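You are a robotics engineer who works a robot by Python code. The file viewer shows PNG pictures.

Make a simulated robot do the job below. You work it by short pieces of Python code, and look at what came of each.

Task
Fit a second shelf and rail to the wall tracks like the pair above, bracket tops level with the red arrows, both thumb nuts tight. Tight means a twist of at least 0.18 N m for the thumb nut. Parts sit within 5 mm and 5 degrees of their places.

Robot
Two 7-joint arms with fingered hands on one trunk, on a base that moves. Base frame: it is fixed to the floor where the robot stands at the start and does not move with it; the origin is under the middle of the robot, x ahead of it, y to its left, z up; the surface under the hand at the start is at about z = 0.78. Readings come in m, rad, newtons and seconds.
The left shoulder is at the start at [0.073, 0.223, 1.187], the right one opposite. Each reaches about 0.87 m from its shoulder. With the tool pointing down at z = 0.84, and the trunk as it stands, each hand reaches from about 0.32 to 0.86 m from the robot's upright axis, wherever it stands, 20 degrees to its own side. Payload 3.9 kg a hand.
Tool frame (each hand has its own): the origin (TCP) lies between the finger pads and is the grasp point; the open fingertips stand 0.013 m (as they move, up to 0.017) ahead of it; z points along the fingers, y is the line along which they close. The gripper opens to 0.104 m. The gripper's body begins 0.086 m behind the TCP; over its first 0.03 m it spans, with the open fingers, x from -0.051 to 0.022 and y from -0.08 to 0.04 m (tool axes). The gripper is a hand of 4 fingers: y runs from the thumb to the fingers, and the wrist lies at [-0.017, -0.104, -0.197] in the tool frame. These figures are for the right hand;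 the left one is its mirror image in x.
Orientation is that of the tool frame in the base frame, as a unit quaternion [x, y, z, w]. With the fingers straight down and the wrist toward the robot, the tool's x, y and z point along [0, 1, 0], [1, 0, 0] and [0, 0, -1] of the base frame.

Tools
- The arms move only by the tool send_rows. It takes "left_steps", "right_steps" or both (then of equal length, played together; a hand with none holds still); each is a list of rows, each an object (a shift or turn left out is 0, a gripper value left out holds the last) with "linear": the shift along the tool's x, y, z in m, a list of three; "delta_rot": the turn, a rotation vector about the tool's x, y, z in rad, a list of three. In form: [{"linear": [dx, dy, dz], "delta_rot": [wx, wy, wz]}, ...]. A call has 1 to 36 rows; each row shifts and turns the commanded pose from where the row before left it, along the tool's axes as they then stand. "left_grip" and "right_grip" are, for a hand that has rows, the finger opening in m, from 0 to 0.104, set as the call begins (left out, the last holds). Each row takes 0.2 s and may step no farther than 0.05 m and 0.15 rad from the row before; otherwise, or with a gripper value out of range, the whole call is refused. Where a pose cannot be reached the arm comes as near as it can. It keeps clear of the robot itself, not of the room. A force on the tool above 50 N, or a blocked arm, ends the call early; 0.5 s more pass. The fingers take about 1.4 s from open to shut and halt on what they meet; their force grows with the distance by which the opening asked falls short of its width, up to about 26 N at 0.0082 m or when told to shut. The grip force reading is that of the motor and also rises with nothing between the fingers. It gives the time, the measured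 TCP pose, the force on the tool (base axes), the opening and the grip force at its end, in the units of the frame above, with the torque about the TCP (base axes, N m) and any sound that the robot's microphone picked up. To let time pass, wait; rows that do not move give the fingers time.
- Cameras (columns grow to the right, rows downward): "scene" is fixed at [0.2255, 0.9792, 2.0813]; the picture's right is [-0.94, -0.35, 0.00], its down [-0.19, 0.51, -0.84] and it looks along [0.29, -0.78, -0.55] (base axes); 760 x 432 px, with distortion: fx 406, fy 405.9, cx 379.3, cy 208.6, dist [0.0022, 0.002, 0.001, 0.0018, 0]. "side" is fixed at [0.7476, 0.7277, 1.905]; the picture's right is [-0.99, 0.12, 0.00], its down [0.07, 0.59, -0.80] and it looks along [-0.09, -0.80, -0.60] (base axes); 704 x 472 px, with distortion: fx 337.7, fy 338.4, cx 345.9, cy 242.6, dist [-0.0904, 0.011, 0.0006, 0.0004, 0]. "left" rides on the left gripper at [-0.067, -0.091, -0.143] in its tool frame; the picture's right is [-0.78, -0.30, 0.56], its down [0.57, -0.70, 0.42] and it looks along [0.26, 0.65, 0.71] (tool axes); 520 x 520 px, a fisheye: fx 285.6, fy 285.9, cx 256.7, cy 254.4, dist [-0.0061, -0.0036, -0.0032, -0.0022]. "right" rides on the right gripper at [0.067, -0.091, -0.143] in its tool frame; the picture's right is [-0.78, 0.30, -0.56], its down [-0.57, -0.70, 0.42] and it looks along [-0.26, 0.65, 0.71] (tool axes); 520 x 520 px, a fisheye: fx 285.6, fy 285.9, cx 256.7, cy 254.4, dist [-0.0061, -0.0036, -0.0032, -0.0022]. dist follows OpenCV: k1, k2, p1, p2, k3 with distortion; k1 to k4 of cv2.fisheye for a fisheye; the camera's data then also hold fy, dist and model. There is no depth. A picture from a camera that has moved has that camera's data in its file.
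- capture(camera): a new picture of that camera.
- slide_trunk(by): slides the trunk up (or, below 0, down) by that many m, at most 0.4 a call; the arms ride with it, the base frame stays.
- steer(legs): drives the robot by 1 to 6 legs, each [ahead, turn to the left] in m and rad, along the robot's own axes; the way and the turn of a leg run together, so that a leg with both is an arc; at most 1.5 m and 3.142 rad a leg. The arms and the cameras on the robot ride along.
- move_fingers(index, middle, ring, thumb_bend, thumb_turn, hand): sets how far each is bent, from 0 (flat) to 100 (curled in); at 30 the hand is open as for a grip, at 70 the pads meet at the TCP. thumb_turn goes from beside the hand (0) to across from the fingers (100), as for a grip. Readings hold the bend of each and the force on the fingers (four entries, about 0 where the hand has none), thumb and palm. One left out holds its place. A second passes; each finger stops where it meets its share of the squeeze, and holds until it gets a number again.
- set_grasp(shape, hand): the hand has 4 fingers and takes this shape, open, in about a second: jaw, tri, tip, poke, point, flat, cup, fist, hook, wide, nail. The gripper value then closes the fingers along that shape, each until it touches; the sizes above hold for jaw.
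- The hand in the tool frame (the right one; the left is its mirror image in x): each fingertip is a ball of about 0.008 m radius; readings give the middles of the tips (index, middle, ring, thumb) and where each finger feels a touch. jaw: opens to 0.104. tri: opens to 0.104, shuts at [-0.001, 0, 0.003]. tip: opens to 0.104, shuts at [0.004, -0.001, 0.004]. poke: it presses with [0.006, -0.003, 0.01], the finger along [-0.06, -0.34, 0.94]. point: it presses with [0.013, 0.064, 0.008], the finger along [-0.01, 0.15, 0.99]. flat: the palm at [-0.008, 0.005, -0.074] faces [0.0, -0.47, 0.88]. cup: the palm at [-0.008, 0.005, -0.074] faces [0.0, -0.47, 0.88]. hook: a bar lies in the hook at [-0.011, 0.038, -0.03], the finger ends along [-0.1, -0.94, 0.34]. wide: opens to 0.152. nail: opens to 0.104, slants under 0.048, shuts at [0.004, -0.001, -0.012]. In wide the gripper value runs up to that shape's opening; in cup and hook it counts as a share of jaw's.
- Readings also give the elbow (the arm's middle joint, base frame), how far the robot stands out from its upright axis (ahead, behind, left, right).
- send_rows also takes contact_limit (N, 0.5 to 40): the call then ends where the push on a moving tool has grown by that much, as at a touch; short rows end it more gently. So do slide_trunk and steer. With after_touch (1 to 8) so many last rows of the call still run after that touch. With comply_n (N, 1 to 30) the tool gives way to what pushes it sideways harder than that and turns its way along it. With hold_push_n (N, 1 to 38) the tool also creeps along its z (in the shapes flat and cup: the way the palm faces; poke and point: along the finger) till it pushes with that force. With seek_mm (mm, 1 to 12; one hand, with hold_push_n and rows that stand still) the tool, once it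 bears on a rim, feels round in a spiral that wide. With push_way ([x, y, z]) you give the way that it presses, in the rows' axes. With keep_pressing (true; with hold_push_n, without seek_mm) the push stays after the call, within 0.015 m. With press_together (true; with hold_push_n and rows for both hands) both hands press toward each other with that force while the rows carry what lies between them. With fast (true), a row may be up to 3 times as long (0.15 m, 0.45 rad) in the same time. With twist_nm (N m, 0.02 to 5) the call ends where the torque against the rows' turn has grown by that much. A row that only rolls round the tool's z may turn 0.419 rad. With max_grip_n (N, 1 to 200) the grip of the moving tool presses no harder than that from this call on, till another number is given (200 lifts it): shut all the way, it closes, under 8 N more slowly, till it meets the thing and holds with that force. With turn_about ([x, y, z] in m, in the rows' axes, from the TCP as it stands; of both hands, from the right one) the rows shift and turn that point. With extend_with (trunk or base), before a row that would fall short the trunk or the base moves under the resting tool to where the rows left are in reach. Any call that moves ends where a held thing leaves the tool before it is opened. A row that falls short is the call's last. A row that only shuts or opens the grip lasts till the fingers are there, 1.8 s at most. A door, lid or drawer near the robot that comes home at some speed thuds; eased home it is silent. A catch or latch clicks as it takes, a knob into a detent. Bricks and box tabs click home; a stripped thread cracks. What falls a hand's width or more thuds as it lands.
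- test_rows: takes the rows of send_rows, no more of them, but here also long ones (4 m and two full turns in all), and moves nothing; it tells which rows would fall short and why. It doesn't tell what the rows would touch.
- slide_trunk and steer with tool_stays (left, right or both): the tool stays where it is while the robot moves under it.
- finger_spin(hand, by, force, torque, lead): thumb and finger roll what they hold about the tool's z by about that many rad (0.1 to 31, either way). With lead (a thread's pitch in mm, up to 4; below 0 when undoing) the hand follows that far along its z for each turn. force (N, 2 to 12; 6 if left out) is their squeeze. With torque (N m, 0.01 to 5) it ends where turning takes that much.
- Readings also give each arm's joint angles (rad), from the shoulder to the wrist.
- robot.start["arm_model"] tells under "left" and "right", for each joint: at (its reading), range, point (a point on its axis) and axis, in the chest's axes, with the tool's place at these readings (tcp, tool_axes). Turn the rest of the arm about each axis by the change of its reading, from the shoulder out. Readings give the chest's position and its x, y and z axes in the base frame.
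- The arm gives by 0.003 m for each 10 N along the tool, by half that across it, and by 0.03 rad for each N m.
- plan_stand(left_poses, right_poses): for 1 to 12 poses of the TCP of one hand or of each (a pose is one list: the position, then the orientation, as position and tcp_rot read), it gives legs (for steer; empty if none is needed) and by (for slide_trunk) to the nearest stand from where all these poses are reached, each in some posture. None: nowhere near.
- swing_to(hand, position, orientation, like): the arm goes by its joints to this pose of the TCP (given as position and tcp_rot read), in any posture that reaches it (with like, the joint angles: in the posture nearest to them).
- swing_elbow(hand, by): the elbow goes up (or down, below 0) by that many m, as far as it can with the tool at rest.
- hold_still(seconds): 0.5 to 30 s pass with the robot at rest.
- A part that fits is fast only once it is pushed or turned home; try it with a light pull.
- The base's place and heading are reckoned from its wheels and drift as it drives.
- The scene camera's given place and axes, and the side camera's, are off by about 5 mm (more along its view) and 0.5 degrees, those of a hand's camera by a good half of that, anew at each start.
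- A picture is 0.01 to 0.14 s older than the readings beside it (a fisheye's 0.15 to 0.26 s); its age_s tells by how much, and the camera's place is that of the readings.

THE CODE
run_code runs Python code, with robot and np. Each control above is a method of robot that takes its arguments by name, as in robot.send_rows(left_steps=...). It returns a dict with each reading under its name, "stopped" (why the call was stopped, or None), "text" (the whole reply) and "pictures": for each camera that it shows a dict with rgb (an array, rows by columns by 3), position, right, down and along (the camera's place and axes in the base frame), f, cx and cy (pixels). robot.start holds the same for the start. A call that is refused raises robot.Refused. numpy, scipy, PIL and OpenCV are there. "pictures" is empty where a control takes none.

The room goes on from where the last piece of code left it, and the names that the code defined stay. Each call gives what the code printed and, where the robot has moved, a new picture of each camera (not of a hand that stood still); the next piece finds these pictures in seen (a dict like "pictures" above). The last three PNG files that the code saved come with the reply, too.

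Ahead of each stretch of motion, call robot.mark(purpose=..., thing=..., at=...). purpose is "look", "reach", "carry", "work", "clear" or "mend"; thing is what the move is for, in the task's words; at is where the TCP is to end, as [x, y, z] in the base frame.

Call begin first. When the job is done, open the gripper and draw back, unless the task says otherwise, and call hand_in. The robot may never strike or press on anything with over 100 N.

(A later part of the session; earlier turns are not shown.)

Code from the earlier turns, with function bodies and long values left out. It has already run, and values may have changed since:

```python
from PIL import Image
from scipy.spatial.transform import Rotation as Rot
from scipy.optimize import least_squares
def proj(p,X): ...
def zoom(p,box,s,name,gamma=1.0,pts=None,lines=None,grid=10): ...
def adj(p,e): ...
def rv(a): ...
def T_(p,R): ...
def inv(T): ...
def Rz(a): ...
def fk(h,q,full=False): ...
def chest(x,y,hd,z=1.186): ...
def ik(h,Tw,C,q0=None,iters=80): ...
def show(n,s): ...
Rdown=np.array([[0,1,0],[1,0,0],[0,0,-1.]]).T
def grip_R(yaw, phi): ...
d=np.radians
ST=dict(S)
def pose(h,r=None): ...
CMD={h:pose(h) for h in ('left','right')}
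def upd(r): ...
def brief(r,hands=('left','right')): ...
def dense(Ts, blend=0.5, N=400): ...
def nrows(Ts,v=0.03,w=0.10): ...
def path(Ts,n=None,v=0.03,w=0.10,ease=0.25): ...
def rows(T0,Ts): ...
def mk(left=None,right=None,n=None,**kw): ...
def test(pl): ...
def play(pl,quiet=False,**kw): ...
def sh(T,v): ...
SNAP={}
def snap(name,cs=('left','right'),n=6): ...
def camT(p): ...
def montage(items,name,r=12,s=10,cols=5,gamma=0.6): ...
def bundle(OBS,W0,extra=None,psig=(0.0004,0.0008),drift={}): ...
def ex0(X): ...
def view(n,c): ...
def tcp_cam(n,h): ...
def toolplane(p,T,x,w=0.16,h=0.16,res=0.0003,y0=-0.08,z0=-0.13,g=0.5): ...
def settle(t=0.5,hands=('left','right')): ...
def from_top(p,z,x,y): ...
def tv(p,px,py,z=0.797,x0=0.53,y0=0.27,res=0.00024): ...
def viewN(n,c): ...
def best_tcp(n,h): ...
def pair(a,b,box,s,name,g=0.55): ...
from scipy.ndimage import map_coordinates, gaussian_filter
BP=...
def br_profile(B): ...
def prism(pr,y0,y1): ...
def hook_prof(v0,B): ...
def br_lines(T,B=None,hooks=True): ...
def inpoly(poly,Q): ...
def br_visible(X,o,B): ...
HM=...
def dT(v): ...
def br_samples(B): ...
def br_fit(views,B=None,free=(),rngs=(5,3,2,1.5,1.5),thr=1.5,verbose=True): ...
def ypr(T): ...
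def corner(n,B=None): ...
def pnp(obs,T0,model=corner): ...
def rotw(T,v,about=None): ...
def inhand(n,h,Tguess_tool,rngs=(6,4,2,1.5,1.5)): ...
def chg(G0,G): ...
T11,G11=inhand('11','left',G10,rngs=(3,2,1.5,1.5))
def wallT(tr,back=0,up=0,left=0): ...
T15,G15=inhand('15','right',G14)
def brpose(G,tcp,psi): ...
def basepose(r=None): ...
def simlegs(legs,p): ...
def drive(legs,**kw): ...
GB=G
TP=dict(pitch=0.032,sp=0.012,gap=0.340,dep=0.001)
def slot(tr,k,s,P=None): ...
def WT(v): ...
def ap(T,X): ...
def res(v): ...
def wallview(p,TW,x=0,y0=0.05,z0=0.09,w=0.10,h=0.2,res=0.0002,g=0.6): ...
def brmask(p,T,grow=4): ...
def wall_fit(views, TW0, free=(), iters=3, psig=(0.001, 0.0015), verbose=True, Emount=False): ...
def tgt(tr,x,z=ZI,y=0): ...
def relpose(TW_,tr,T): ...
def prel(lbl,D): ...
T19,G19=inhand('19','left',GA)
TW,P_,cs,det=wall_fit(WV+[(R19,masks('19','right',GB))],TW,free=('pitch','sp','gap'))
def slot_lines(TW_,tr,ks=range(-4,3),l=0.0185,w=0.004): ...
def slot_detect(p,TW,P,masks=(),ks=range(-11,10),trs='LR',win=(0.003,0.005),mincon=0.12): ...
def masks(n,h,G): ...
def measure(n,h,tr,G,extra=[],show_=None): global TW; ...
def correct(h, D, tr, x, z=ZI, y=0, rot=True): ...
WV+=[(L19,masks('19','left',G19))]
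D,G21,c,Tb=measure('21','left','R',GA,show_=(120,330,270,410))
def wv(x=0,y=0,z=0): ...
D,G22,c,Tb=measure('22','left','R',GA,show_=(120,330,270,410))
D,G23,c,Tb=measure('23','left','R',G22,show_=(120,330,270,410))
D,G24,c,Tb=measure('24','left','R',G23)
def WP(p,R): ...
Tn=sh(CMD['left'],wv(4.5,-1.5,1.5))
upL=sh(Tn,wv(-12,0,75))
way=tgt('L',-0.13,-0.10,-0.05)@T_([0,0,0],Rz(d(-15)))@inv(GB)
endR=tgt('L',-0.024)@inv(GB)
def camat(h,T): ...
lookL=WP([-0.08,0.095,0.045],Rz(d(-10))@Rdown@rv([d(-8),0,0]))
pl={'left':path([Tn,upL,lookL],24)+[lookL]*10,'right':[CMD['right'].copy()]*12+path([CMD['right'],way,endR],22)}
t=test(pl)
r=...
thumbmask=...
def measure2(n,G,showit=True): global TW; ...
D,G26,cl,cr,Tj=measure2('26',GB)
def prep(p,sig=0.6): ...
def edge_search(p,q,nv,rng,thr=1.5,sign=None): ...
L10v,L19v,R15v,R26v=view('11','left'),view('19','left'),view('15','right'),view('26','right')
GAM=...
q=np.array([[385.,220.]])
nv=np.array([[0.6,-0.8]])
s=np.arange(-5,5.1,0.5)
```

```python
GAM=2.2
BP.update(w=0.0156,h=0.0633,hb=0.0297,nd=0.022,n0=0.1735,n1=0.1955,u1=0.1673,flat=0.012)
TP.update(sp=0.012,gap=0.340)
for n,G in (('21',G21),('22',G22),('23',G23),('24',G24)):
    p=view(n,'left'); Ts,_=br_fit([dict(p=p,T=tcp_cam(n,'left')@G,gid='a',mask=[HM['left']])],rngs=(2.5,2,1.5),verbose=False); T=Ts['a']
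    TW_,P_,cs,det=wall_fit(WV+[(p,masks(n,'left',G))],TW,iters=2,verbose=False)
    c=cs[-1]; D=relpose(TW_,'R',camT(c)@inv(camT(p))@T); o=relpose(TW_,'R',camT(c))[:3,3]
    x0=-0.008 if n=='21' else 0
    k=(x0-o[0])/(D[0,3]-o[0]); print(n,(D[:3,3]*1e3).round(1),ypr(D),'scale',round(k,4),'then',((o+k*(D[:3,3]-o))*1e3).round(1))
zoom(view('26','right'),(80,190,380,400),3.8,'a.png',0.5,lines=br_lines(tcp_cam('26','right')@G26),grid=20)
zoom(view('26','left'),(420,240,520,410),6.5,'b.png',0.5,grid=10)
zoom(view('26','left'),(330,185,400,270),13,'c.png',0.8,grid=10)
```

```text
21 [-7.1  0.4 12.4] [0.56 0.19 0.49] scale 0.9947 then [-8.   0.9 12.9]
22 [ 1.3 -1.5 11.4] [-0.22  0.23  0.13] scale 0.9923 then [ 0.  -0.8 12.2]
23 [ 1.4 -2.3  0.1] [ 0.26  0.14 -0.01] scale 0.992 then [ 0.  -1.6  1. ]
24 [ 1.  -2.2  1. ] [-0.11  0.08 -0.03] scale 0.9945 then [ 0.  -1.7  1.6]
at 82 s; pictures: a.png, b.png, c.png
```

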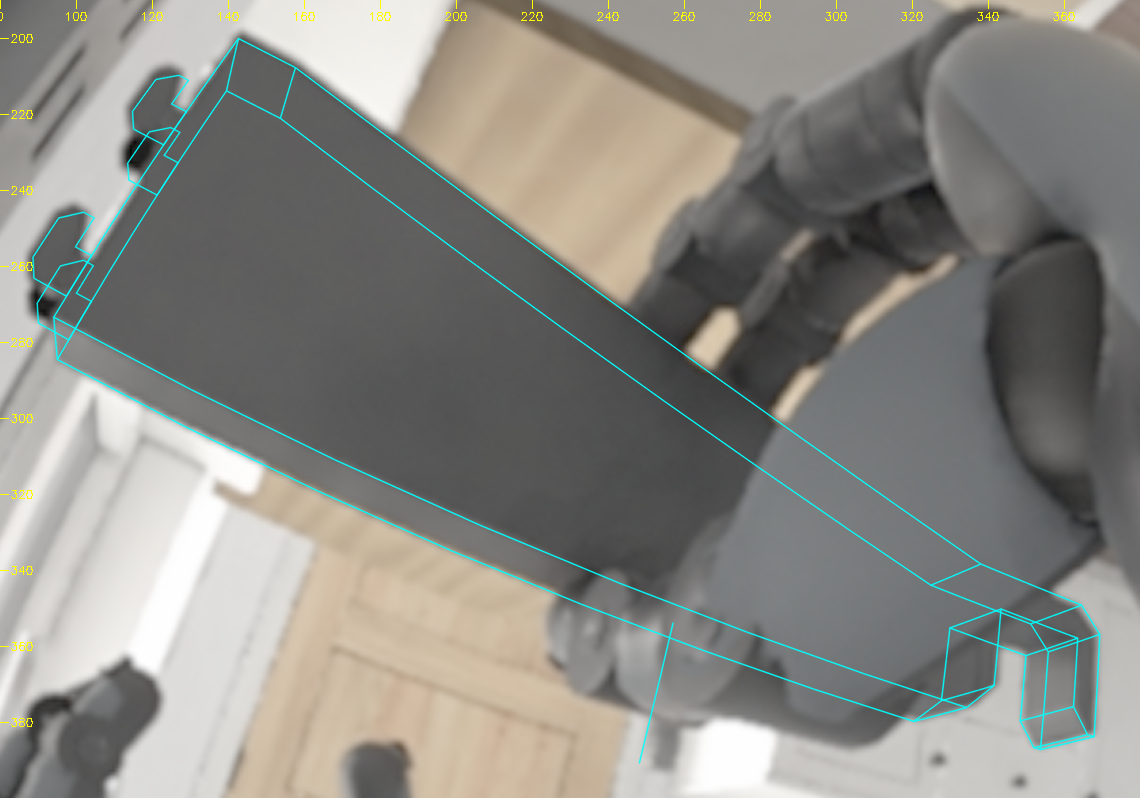

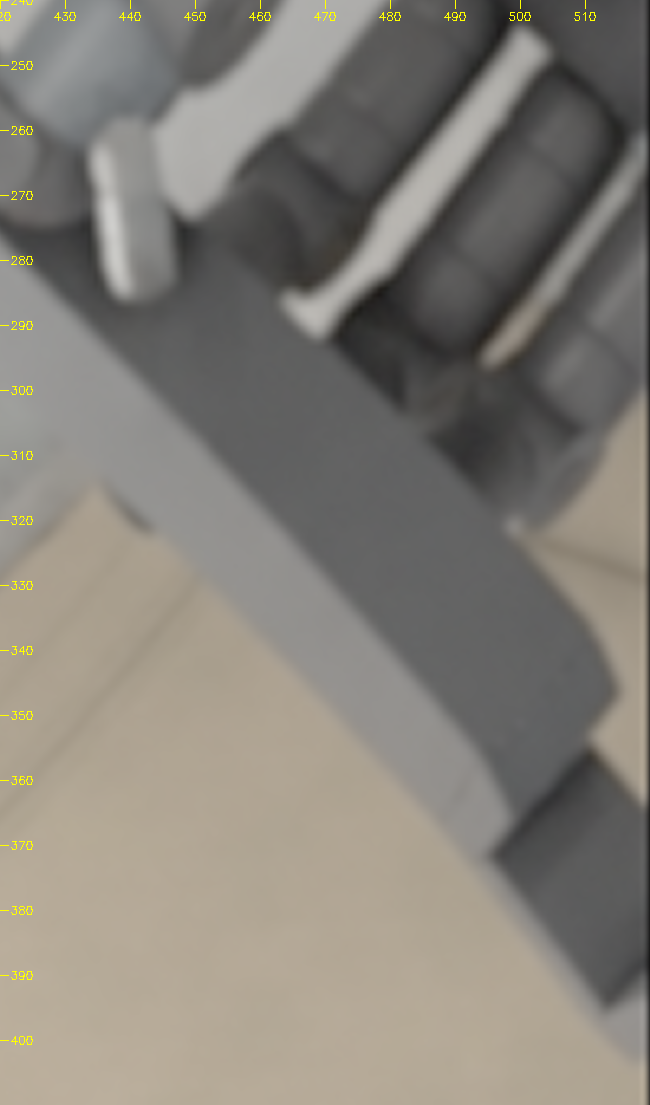

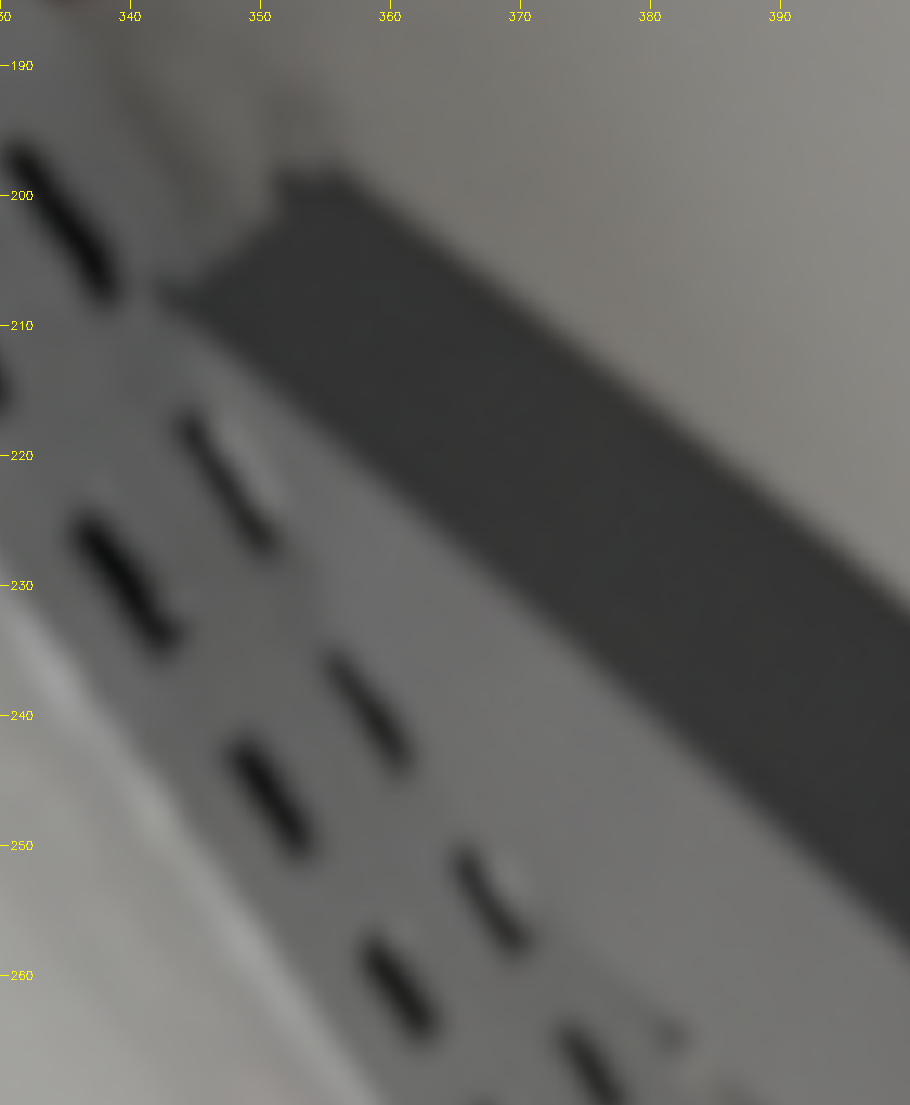

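```python
for k in ('h','hb','nd','n0','n1','u1','L','stud','sl'): BP[k]*=0.993
def joint(views,T0,rngs=(3,2,1.5,1.5),psig=(0.0013,0.002),corners=None,B=None,lbl='L'):
    # views: dict(p, bmask, smask); the wall frame TW is held fixed
    B=B or BP; ed=np.array(br_samples(B)); X=[];Dd=[]
    for a,b in ed:
        Ln=np.linalg.norm(b-a)
        if Ln<0.004: continue
        for t in np.linspace(.0015/Ln,1-.0015/Ln,max(2,int(Ln/(0.004 if Ln>0.05 else 0.0022)))): X.append(a+(b-a)*t); Dd.append(b-a)
    X=np.array(X); Dd=np.array(Dd); T=T0.copy(); N=np.zeros((len(views),6)); cen=T_([-0.08,0,-0.024],np.eye(3))
    for it,rng in enumerate(rngs):
        data=[]
        for v,n in zip(views,N):
            p=adj(v['p'],n); prep(v['p']); p['_g%.1f'%GAM]=prep(v['p']); sl=slot_detect(p,TW,TP,v['smask'])
            Xw=ap(T,X); q=proj(p,Xw); tq=proj(p,Xw+1e-3*Dd@T[:3,:3].T)-q; tq/=np.linalg.norm(tq,axis=1)[:,None]; nv=np.c_[-tq[:,1],tq[:,0]]
            ok=br_visible(X,ap(inv(T),p['position']),B)&(q.min(1)>4)&(q.max(1)<516)&(np.hypot(*(q-259.5).T)<305)
            for m in v['bmask']: ok&=~inpoly(m,q)
            i=np.where(ok)[0]; off,g=edge_search(p,q[i],nv[i],rng,2.5); i=i[g]
            data.append((i,q[i]+nv[i]*off[g,None],nv[i],ap(TW,[slot(*o[:3]) for o in sl]) if sl else np.zeros((0,3)),np.array([o[3] for o in sl]).reshape(-1,2)))
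        def res(x,parts=False):
            T2=T@cen@dT(x[:6])@inv(cen); r=[]
            for v,n,(i,m,nv,SX,su) in zip(views,x[6:].reshape(-1,6),data):
                p=adj(v['p'],n); r.append(((proj(p,ap(T2,X[i]))-m)*nv).sum(1)/0.5); r.append((proj(p,SX)-su).ravel()/v.get('ssig',0.3) if len(SX) else np.zeros(0)); r.append(n/np.repeat(psig,3))
                if v.get('corners'): r.append(np.concatenate([proj(p,ap(T2,corner(c)))[0]-uv for c,uv in v['corners']])/0.5)
            return r if parts else np.concatenate(r)
        s=least_squares(res,np.r_[np.zeros(6),N.ravel()],loss='cauchy',x_scale=0.001); pr=res(s.x,True); T=T@cen@dT(s.x[:6])@inv(cen); N=s.x[6:].reshape(-1,6)
    print('n',[(len(x[0]),len(x[3])) for x in data],'med',[round(float(np.median(np.abs(x))),2) for x in pr if len(x)],'N',(N*1e3).round(1).tolist())
    D=relpose(TW,lbl,T); prel('joint',D)
    return D,T,[adj(v['p'],n) for v,n in zip(views,N)]
Lp,Rp=view('26','left'),view('26','right')
Ts,_=br_fit([dict(p=Rp,T=tcp_cam('26','right')@G26,gid='a',mask=[HM['right']])],rngs=(3,2,1.5,1.5)); Tr=Ts['a']; G26=inv(tcp_cam('26','right'))@Tr
lc=[('tb_l',(344.5,208.7)),('tb_r',(356,197.7)),('sb_c',(441.3,282)),('st_c',(439,262)),('tf_l',(494,356)),('tf_r',(510.5,337)),('n0_l',(495.8,371.8)),('n0_r',(511,354.8)),('n1_l',(513.3,395))]
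T0=pnp([(cl,c,uv) for c,uv in lc]+[(cr,c,proj(Rp,ap(Tr,corner(c)))[0]) for c in ('tb_r','bb_r','tip_r','tipb_r','tf_r','tb_l','n1_r')],Tr); prel('pnp',relpose(TW,'L',T0))
vs=[dict(p=Lp,bmask=[HM['left'],thumbmask],smask=[HM['left'],brmask(Lp,T0,2)],corners=lc),dict(p=Rp,bmask=[HM['right']],smask=masks('26','right',G26),ssig=0.5)]
D,Tj,(cl,cr)=joint(vs,T0)
zoom(cl,(330,170,520,400),5,'c.png',0.6,lines=br_lines(Tj))
zoom(cr,(50,170,380,400),3.4,'b.png',0.6,lines=br_lines(Tj)+slot_lines(TW,'L'))
```

```text
fit n [178] med 0.09 sd [0.09 0.15 0.08 0.19 0.07 0.13]
pnp res [-0.6 -0.1  0.9 -0.5  0.5  0.  -0.5  0.1 -1.1 -0.   0.5 -1.  -1.9 -1.3 -0.4 -2.3 -1.1 -0.   2.5  0.6  1.9  0.4 -0.1 -0.2 -0.2  0.   0.5 -0.1  2.   0.5 -0.1
  0. ]
pnp origin mm [-26.2 -10.3  11.2] ypr [-2.94 -0.4   0.4 ] hooktip up [-18.1 -10.7   0.3] low [-17.9 -10.5 -31.7]
n [(161, 28), (174, 19)] med [0.35, 0.75, 0.95, 0.86, 0.43, 0.38, 0.52] N [[-1.2, -2.9, 1.2, -2.9, 0.4, -0.4], [0.2, -0.9, 1.1, -0.8, 0.2, 3.1]]
joint origin mm [-24.8  -9.9  11.4] ypr [-2.54 -0.23  0.94] hooktip up [-16.8 -10.    0.5] low [-16.6  -9.5 -31.5]
at 82 s; pictures: c.png, b.png
```

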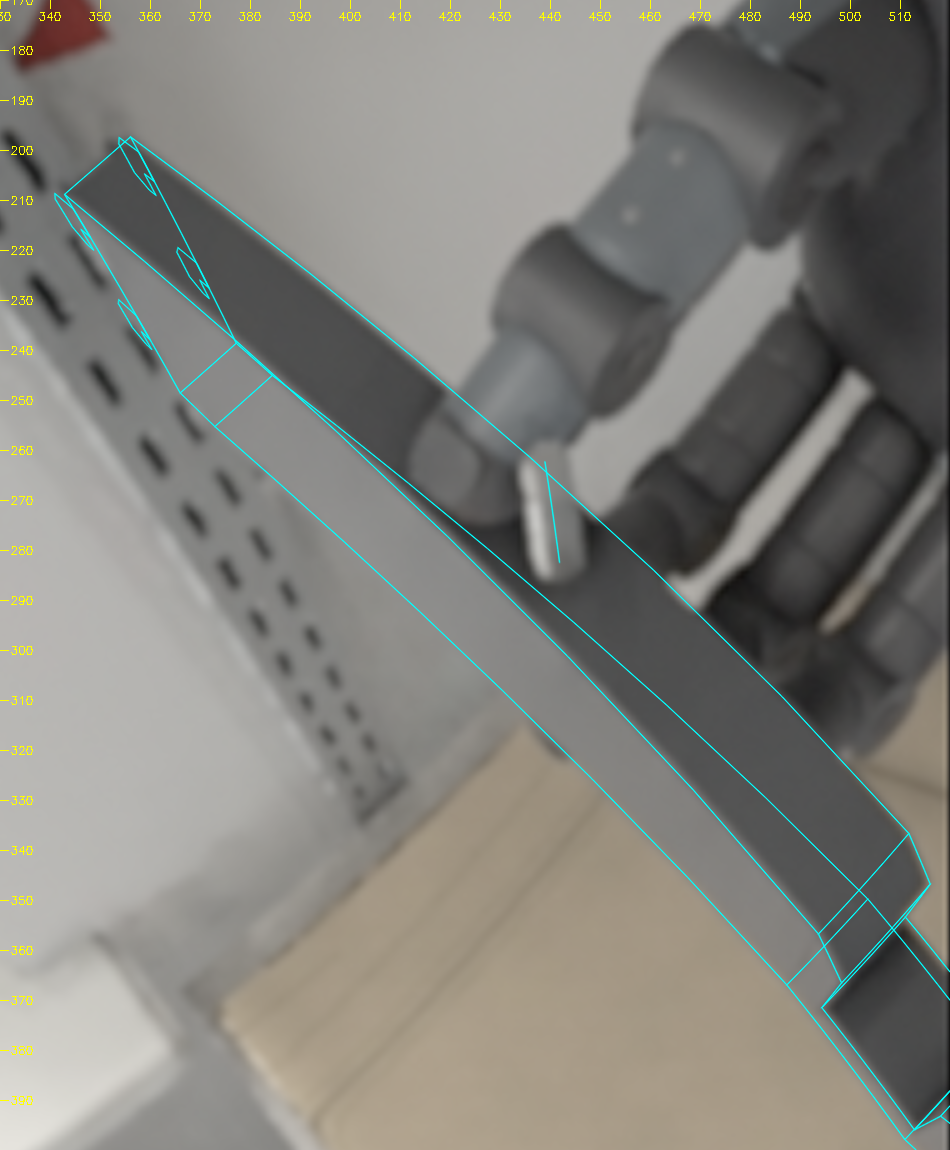

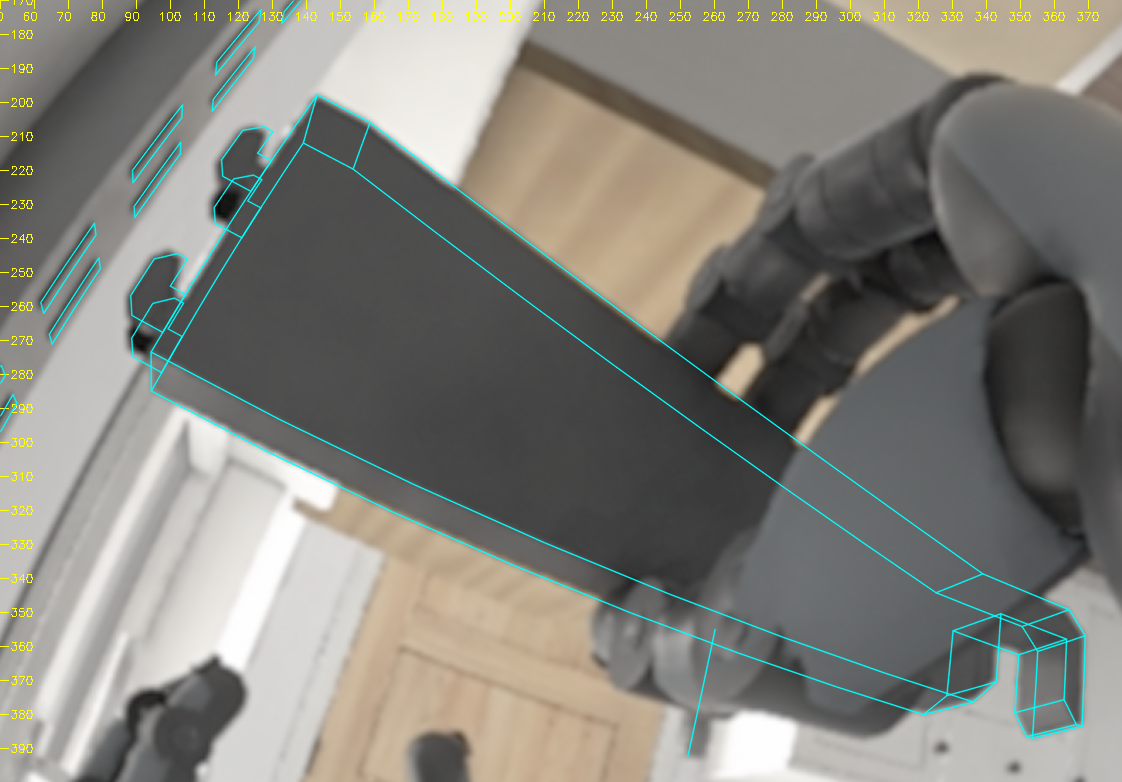

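```python
TW_,P_,cs,det=wall_fit(WV+[(Lp,vs[0]['smask']),(Rp,vs[1]['smask'])],TW,iters=2)
TW=TW_
prel('right only',relpose(TW,'L',camT(cs[-1])@inv(camT(Rp))@Tr))
D1,T1_,_=joint(vs[:1],Tj)
D,Tj,(cl,cr)=joint(vs,Tj)
print(ap(inv(TW),cl['position']),ap(inv(TW),cr['position']))
print('contacts',[np.round((inv(Tj)@pose('right')@np.r_[t,1])[:3]*1e3,1) for t in ST['right_touch'] if t])
zoom(cl,(250,100,420,290),6,'a.png',0.6,lines=br_lines(Tj)+slot_lines(TW,'L',range(-6,5)))
```

```text
wall [ 0.961  -0.7078  1.1576] -4.4 {}
  L24 R11 rms 0.15 [-0.7  0.1 -1.  -0.2 -1.5 -0.4]
  L6 R10 rms 0.13 [ 0.4 -0.8  0.9 -0.3  0.4  1.2]
  L13 R10 rms 0.10 [ 0.5 -0.9  0.7 -0.5  0.5  1.5]
  L0 R20 rms 0.26 [-2.1 -0.5 -0.1  1.  -1.3 -0.8]
  L28 R0 rms 0.13 [-1.  -0.9 -0.9  2.2 -1.9 -0.3]
  L19 R0 rms 0.23 [ 0.3 -1.1  0.7 -0.2  1.   1.8]
right only origin mm [-24.8 -10.   11.4] ypr [-2.41 -0.26  0.22] hooktip up [-16.7 -10.3   0.5] low [-16.6 -10.1 -31.5]
n [(168, 28)] med [0.22, 0.21, 0.73, 0.96] N [[-1.0, -0.9, -0.9, 2.3, -1.9, -0.2]]
joint origin mm [-27.   -9.   13.4] ypr [-2.56 -0.64  1.35] hooktip up [-18.9  -9.1   2.5] low [-18.5  -8.3 -29.5]
n [(161, 28), (174, 19)] med [0.35, 0.75, 0.94, 0.86, 0.43, 0.38, 0.53] N [[-1.2, -3.0, 1.3, -2.9, 0.4, -0.4], [0.2, -0.9, 1.1, -0.8, 0.2, 3.1]]
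joint origin mm [-24.8  -9.9  11.4] ypr [-2.54 -0.23  0.94] hooktip up [-16.8 -10.    0.5] low [-16.6  -9.5 -31.5]
[-0.1999  0.0456  0.1794] [-0.065  -0.1626  0.0692]
contacts [array([-90.5,  -3.2, -45.6]), array([-111. ,   -0.9,  -42. ]), array([-131.6,   -3.1,  -38.3]), array([-95. ,  -2.4,   1.1])]
at 82 s; pictures: a.png
```

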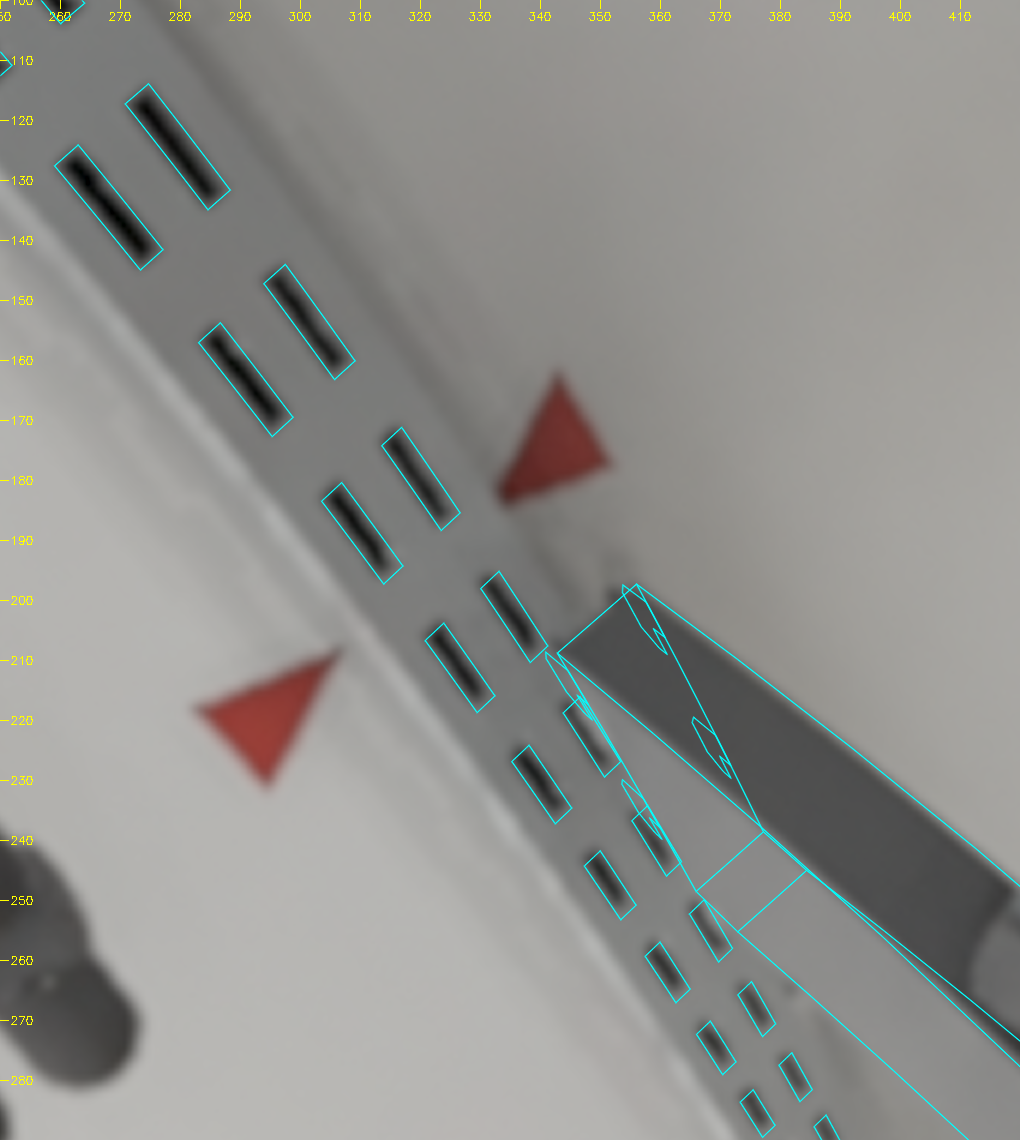

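```python
GB=G26
D=relpose(TW,'L',Tj); D[:3,:3]=Rot.from_euler('ZYX',[-2.48,-0.25,0.6],degrees=True).as_matrix()
T1=correct('right',D,'L',-0.0115)
robot.mark(purpose='carry',thing='second bracket',at=T1[:3,3].tolist())
r=play({'right':path([CMD['right'],T1],4,ease=0)+[T1]*3})
def measure2(n,G,Tg,box=(310,180,390,260)):
    Lp,Rp=view(n,'left'),view(n,'right')
    T,G2=inhand(n,'right',G,rngs=(4,2,1.5,1.5)); chg(G,G2)
    mr=masks(n,'right',G2); ml=[HM['left'],brmask(Lp,Tg,2)]
    TW_,P_,cs,det=wall_fit(WV+[(Lp,ml),(Rp,mr)],TW,iters=2,verbose=False)
    Tr=TW@inv(TW_)@camT(cs[-1])@inv(camT(Rp))@T; prel('right only',relpose(TW,'L',Tr))
    tm=np.array(thumbmask)+(proj(Lp,ap(Tr,[-0.11,0,0.01]))[0]-[440,273])
    D,Tj,(cl,cr)=joint([dict(p=Lp,bmask=[HM['left'],tm],smask=ml),dict(p=Rp,bmask=[HM['right']],smask=mr,ssig=0.5)],Tr)
    Image.fromarray(np.hstack([zoom(cl,box,7,None,0.6,lines=br_lines(Tj)+slot_lines(TW,'L')),zoom(cl,box,7,None,0.6)])).save('a.png')
    Image.fromarray(np.hstack([zoom(cr,(60,190,150,300),6.5,None,0.6,lines=br_lines(Tj)+slot_lines(TW,'L')),zoom(cr,(60,190,150,300),6.5,None,0.6)])).save('b.png')
    return D,G2,Tj
snap('27')
D,G27,Tj=measure2('27',GB,tgt('L',-0.0115))
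```

```text
t 83.7 stopped: None | base [0.3317, -0.7348, -0.238] chest [0.33, -0.7349, 1.3964]
right [0.8505, -0.7042, 1.1454] dev [ 0.3 -0.4  0.3] [ 0.2  0.1 -0.1] F [1.5, -0.1, -1.3] M [0.02, -0.01, -0.03] open 0.0396 grip 12.5 ff [6.2, 4.9, 1.3, 0.0, 10.8, 0.0] q [ 0.5   0.21 -0.58  1.79  1.18 -1.38  2.5 ]
   left_mean force : [-0.12, 0.24, 0.41]
   right_mean force : [-0.06, 0.2, -1.38]
   right_touch : [[0.0107, 0.0227, 0.0036], [-0.0108, 0.0202, 0.0033], [-0.0317, 0.019, 0.0006], [0.0013, -0.0234, 0.0032]]
   right joints allow a turn about the tool's z of : [1.571, -6.283]
fit n [179] med 0.1 sd [0.09 0.14 0.08 0.18 0.07 0.13]
in hand change [ 0.3 -0.  -0.1] [0.28 0.41 0.48]
right only origin mm [-12.5   0.7  11. ] ypr [0.6  0.1  0.32] hooktip up [-4.5  0.9 -0. ] low [ -4.6   1.  -32. ]
n [(145, 21), (174, 12)] med [0.34, 0.43, 0.61, 0.25, 0.63, 1.9] N [[-0.9, -1.9, -0.7, -0.1, -1.8, -0.8], [0.7, -1.8, 3.1, -10.6, -1.5, 7.4]]
joint origin mm [-12.7   1.1  11.4] ypr [0.15 0.38 1.21] hooktip up [-4.8  1.3  0.3] low [ -5.    2.  -31.7]
at 84 s; pictures: scene, right, side, a.png, b.png
```

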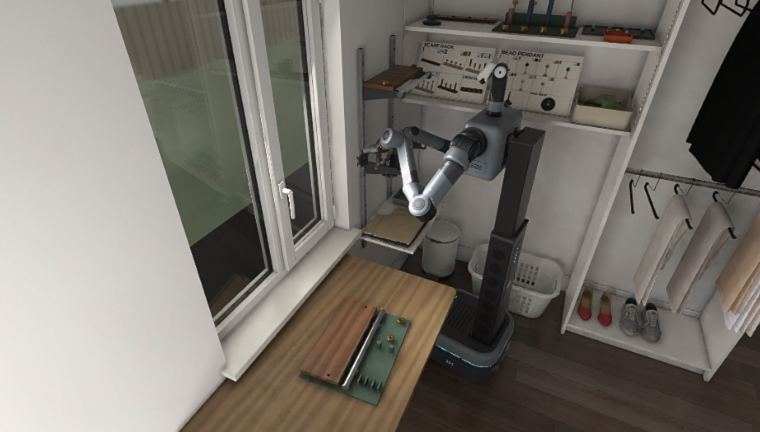

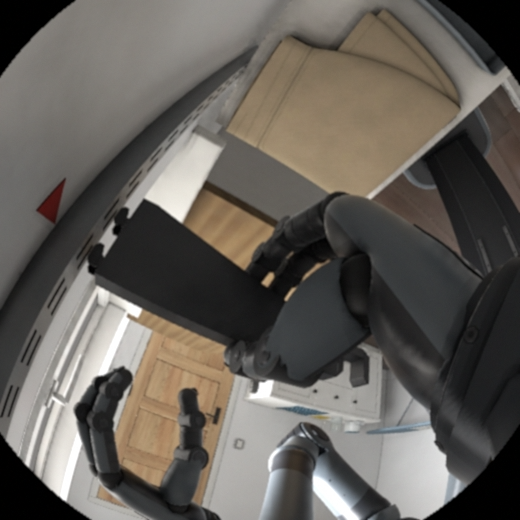

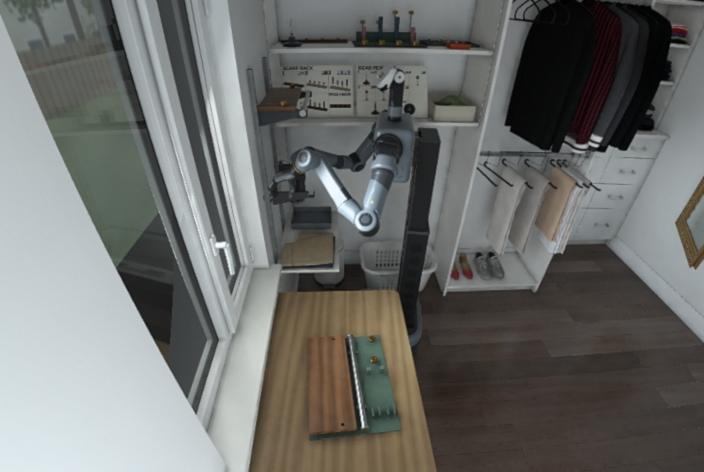

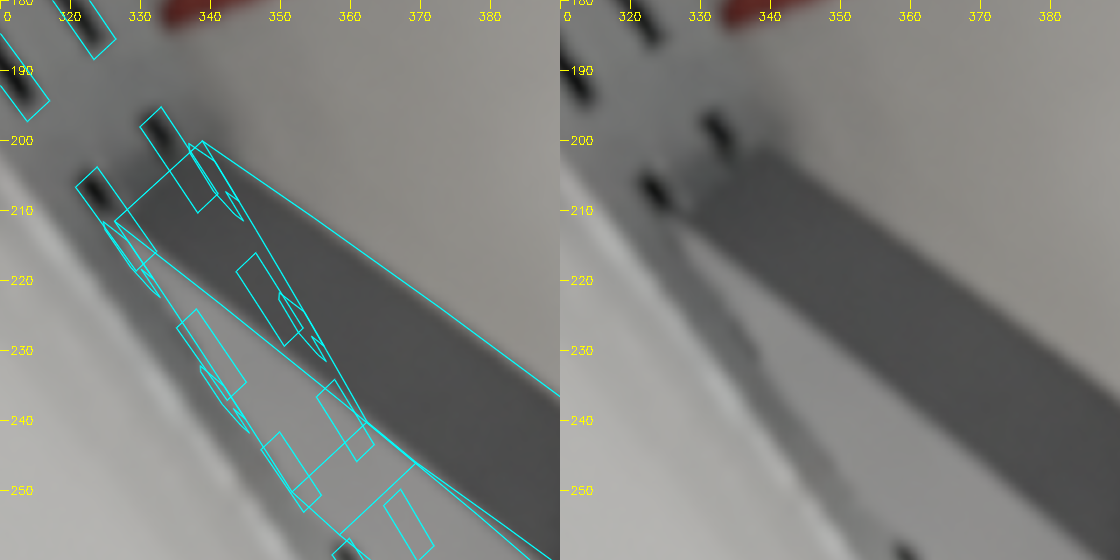

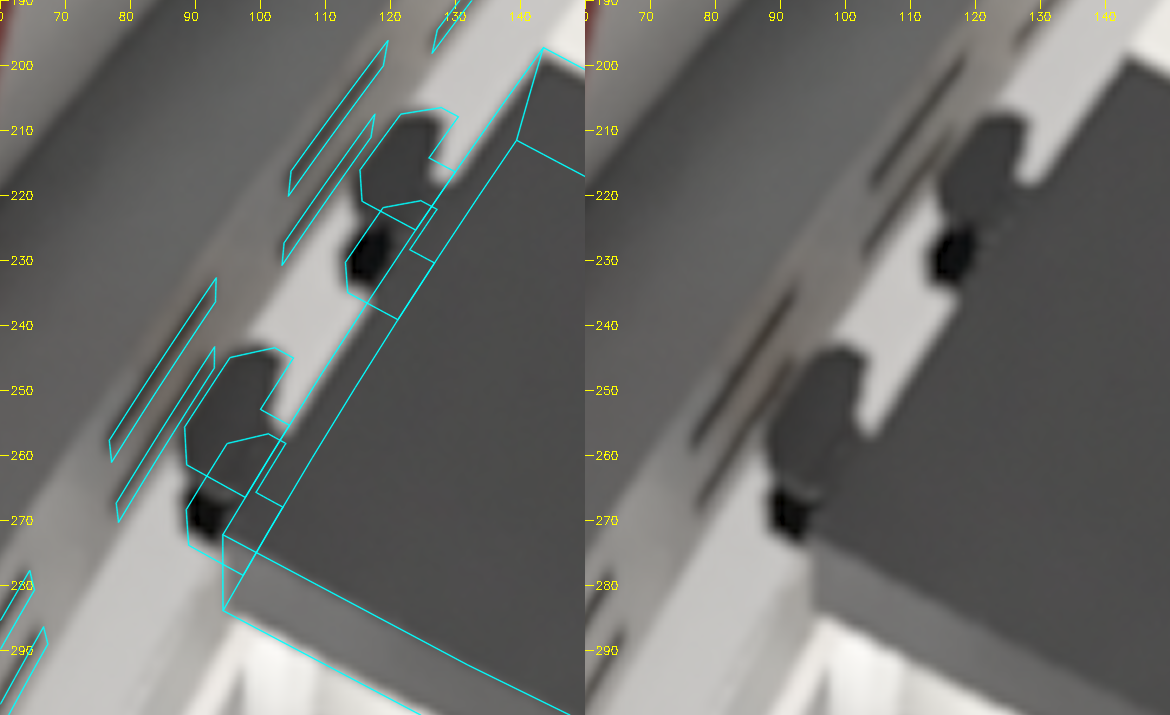

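```python
GB=G27
D=T_([-0.0126,0.0009,0.0112],Rot.from_euler('ZYX',[0.35,0.25,0.8],degrees=True).as_matrix())
Tpre=correct('right',D,'L',-0.0115,y=-0.0001)
T1=sh(Tpre,wv(14.5))
robot.mark(purpose='work',thing='second bracket',at=T1[:3,3].tolist())
p0=pose('right')[:3,3]
r=play({'right':[Tpre]+path([Tpre,T1],7,ease=0)},contact_limit=4)
print('moved',TW[:3,:3].T@(pose('right')[:3,3]-p0)*1e3)
r=settle(0.5,('right',))
snap('28')
D,G28,Tj=measure2('28',GB,tgt('L',-0.002))
```

```text
t 85.3 stopped: stopped in row 6 (right hand): the force on the tool changed by as much as was asked; the commanded pose now lies on the row's line, as far along as the tool got | base [0.3318, -0.7348, -0.238] chest [0.332, -0.7358, 1.3969]
right [0.8559, -0.7061, 1.1446] dev [-9.9 -0.3 -0.2] [0.2 0.2 0.1] F [-0.1, 0.8, -0.8] M [0.01, 0.02, 0.0] open 0.0396 grip 12.2 ff [6.0, 4.9, 1.1, 0.0, 10.5, 0.0] q [ 0.51  0.21 -0.58  1.78  1.16 -1.38  2.51]
   right_touch : [[0.0104, 0.0234, 0.0039], [-0.0113, 0.0211, 0.0037], [-0.0312, 0.0192, -0.0001], [0.0015, -0.0235, 0.0031]]
   right joints allow a turn about the tool's z of : [1.571, -6.283]
   stopped in row 6 (right hand) : the force on the tool changed by as much as was asked; the commanded pose now lies on the row's line, as far along as the tool got
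moved [ 5.5299 -1.48   -0.8   ]
settled t 85.9 {'right': ([-0.24, -0.29, -1.29], [0.0, 0.05, -0.03], 0.0392, [6.4, 4.9, 1.0, 0.0, 10.6, 0.0])}
fit n [178] med 0.1 sd [0.09 0.15 0.08 0.18 0.07 0.13]
in hand change [-0.3  0.2  0.1] [0.43 0.1  0.18]
right only origin mm [-7.7 -0.4 10.9] ypr [ 0.7   0.03 -0.37] hooktip up [ 0.3 -0.4 -0.1] low [  0.3  -0.6 -32.1]
n [(178, 21), (172, 4)] med [0.23, 0.34, 0.98, 0.25, 3.39, 1.25] N [[-1.0, -1.5, -1.5, -0.1, -2.3, -1.1], [1.7, 0.4, 1.6, -15.9, -1.0, 9.6]]
joint origin mm [-9.2  0.9 12.4] ypr [0.25 0.69 0.56] hooktip up [-1.3  1.   1.3] low [ -1.7   1.3 -30.7]
at 86 s; pictures: scene, right, side, a.png, b.png
```

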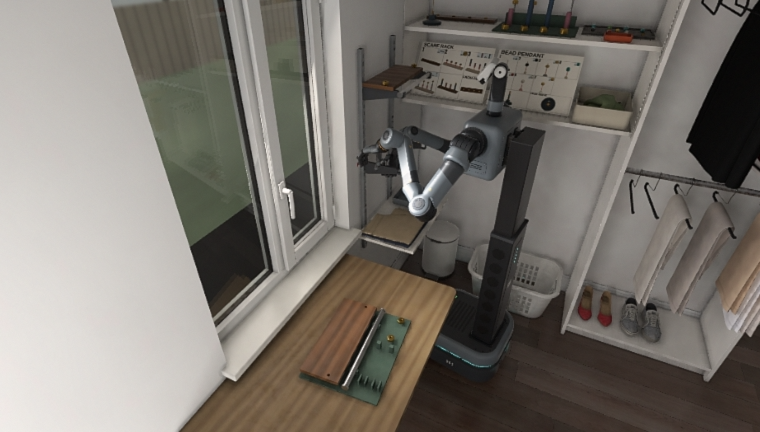

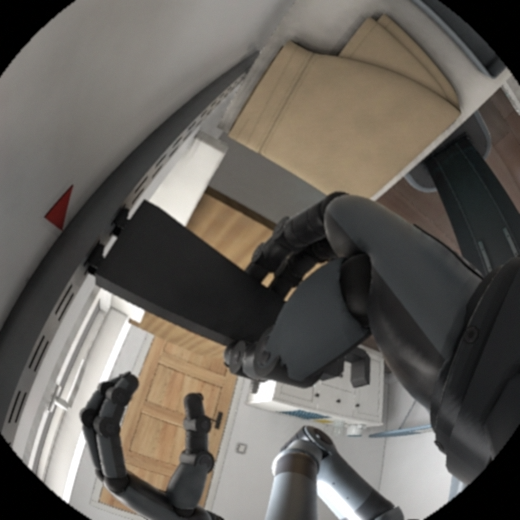

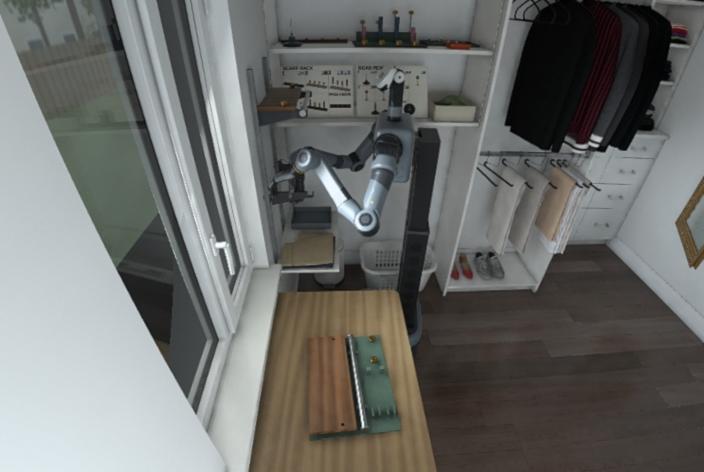

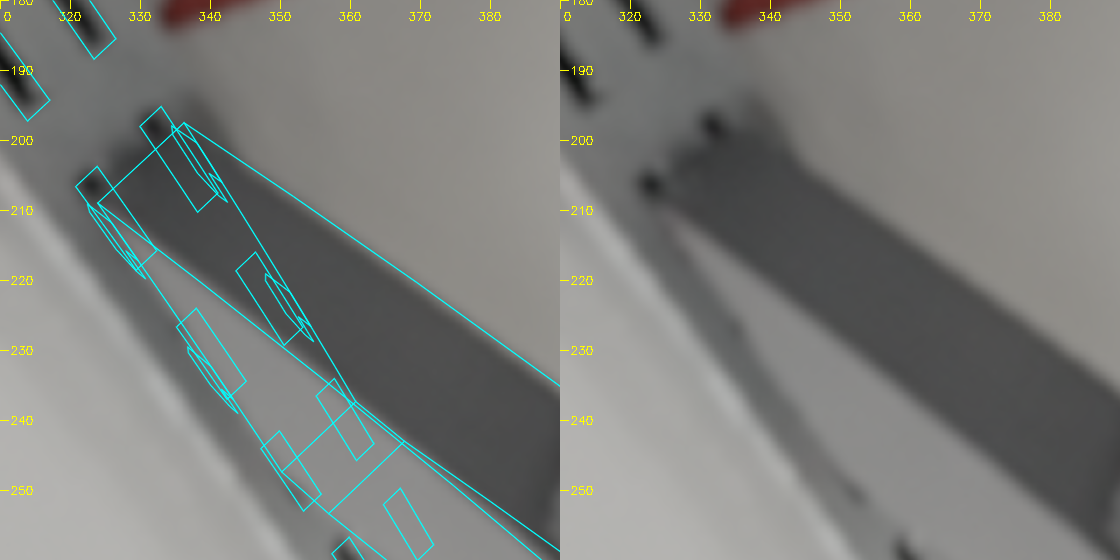

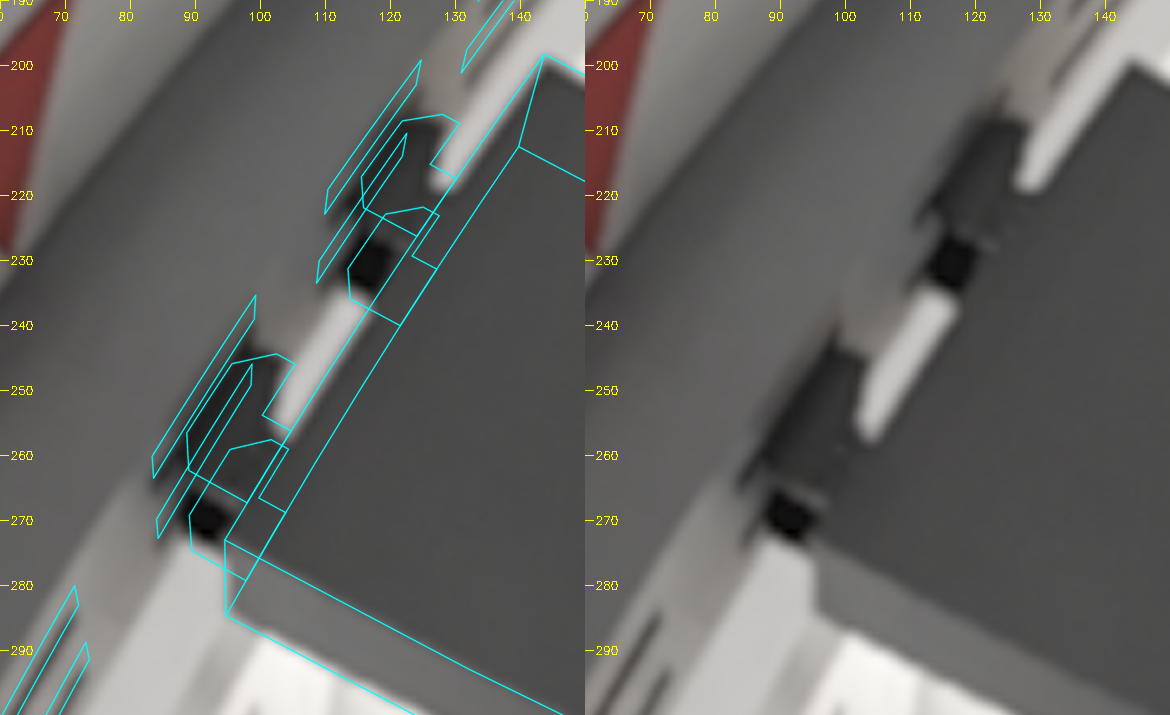

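```python
CMD['right']=sh(Tpre,wv(5.3))
Ta=sh(Tpre,wv(2.5,-0.4,0)); Tb_=sh(Tpre,wv(2.5,-1.2,0))
robot.mark(purpose='work',thing='second bracket',at=sh(Tb_,wv(10))[:3,3].tolist())
r=play({'right':[Ta,Tb_]+path([Tb_,sh(Tb_,wv(13))],7,ease=0)},contact_limit=4)
print('moved',TW[:3,:3].T@(pose('right')[:3,3]-p0)*1e3)
r=settle(0.5,('right',))
snap('29')
D,G29,Tj=measure2('29',GB,tgt('L',-0.002))
```

```text
t 88.2 stopped: None | base [0.3317, -0.7348, -0.238] chest [0.3302, -0.7367, 1.3979]
right [0.8637, -0.7071, 1.1461] dev [-3.  -0.   1.3] [ 0.2  0.2 -0.1] F [-3.5, 0.6, -0.8] M [0.02, 0.04, -0.01] open 0.0389 grip 12.3 ff [6.4, 4.7, 1.0, 0.0, 10.1, 0.0] q [ 0.54  0.2  -0.57  1.74  1.18 -1.39  2.49]
   right_touch : [[0.0095, 0.0229, 0.0039], [-0.0107, 0.0213, 0.0041], [-0.0304, 0.0197, -0.0005], [0.0002, -0.0234, 0.0027]]
   right joints allow a turn about the tool's z of : [1.047, -4.363]
moved [13.3836 -1.8785  0.7   ]
settled t 88.7 {'right': ([-3.3, 0.58, -1.56], [0.0, 0.07, 0.05], 0.0389, [6.4, 4.6, 1.2, 0.0, 10.2, 0.0])}
fit n [167] med 0.1 sd [0.11 0.15 0.08 0.18 0.07 0.13]
in hand change [-0.4  0.3  0.1] [ 0.4   0.18 -0.15]
right only origin mm [ 0.9 -0.2 12. ] ypr [ 0.74  0.09 -0.61] hooktip up [ 8.9 -0.2  1. ] low [  8.8  -0.6 -31. ]
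n [(140, 22), (166, 5)] med [0.24, 0.26, 0.64, 0.24, 0.48, 1.75] N [[-1.7, -1.6, 0.5, 0.6, -1.0, -1.6], [1.0, -0.4, 3.6, -16.3, -0.4, 23.3]]
joint origin mm [ 1.  -0.1 11.6] ypr [0.08 1.52 0.28] hooktip up [ 8.7 -0.1  0.3] low [  7.8   0.1 -31.6]
at 89 s; pictures: scene, right, side, a.png, b.png
```

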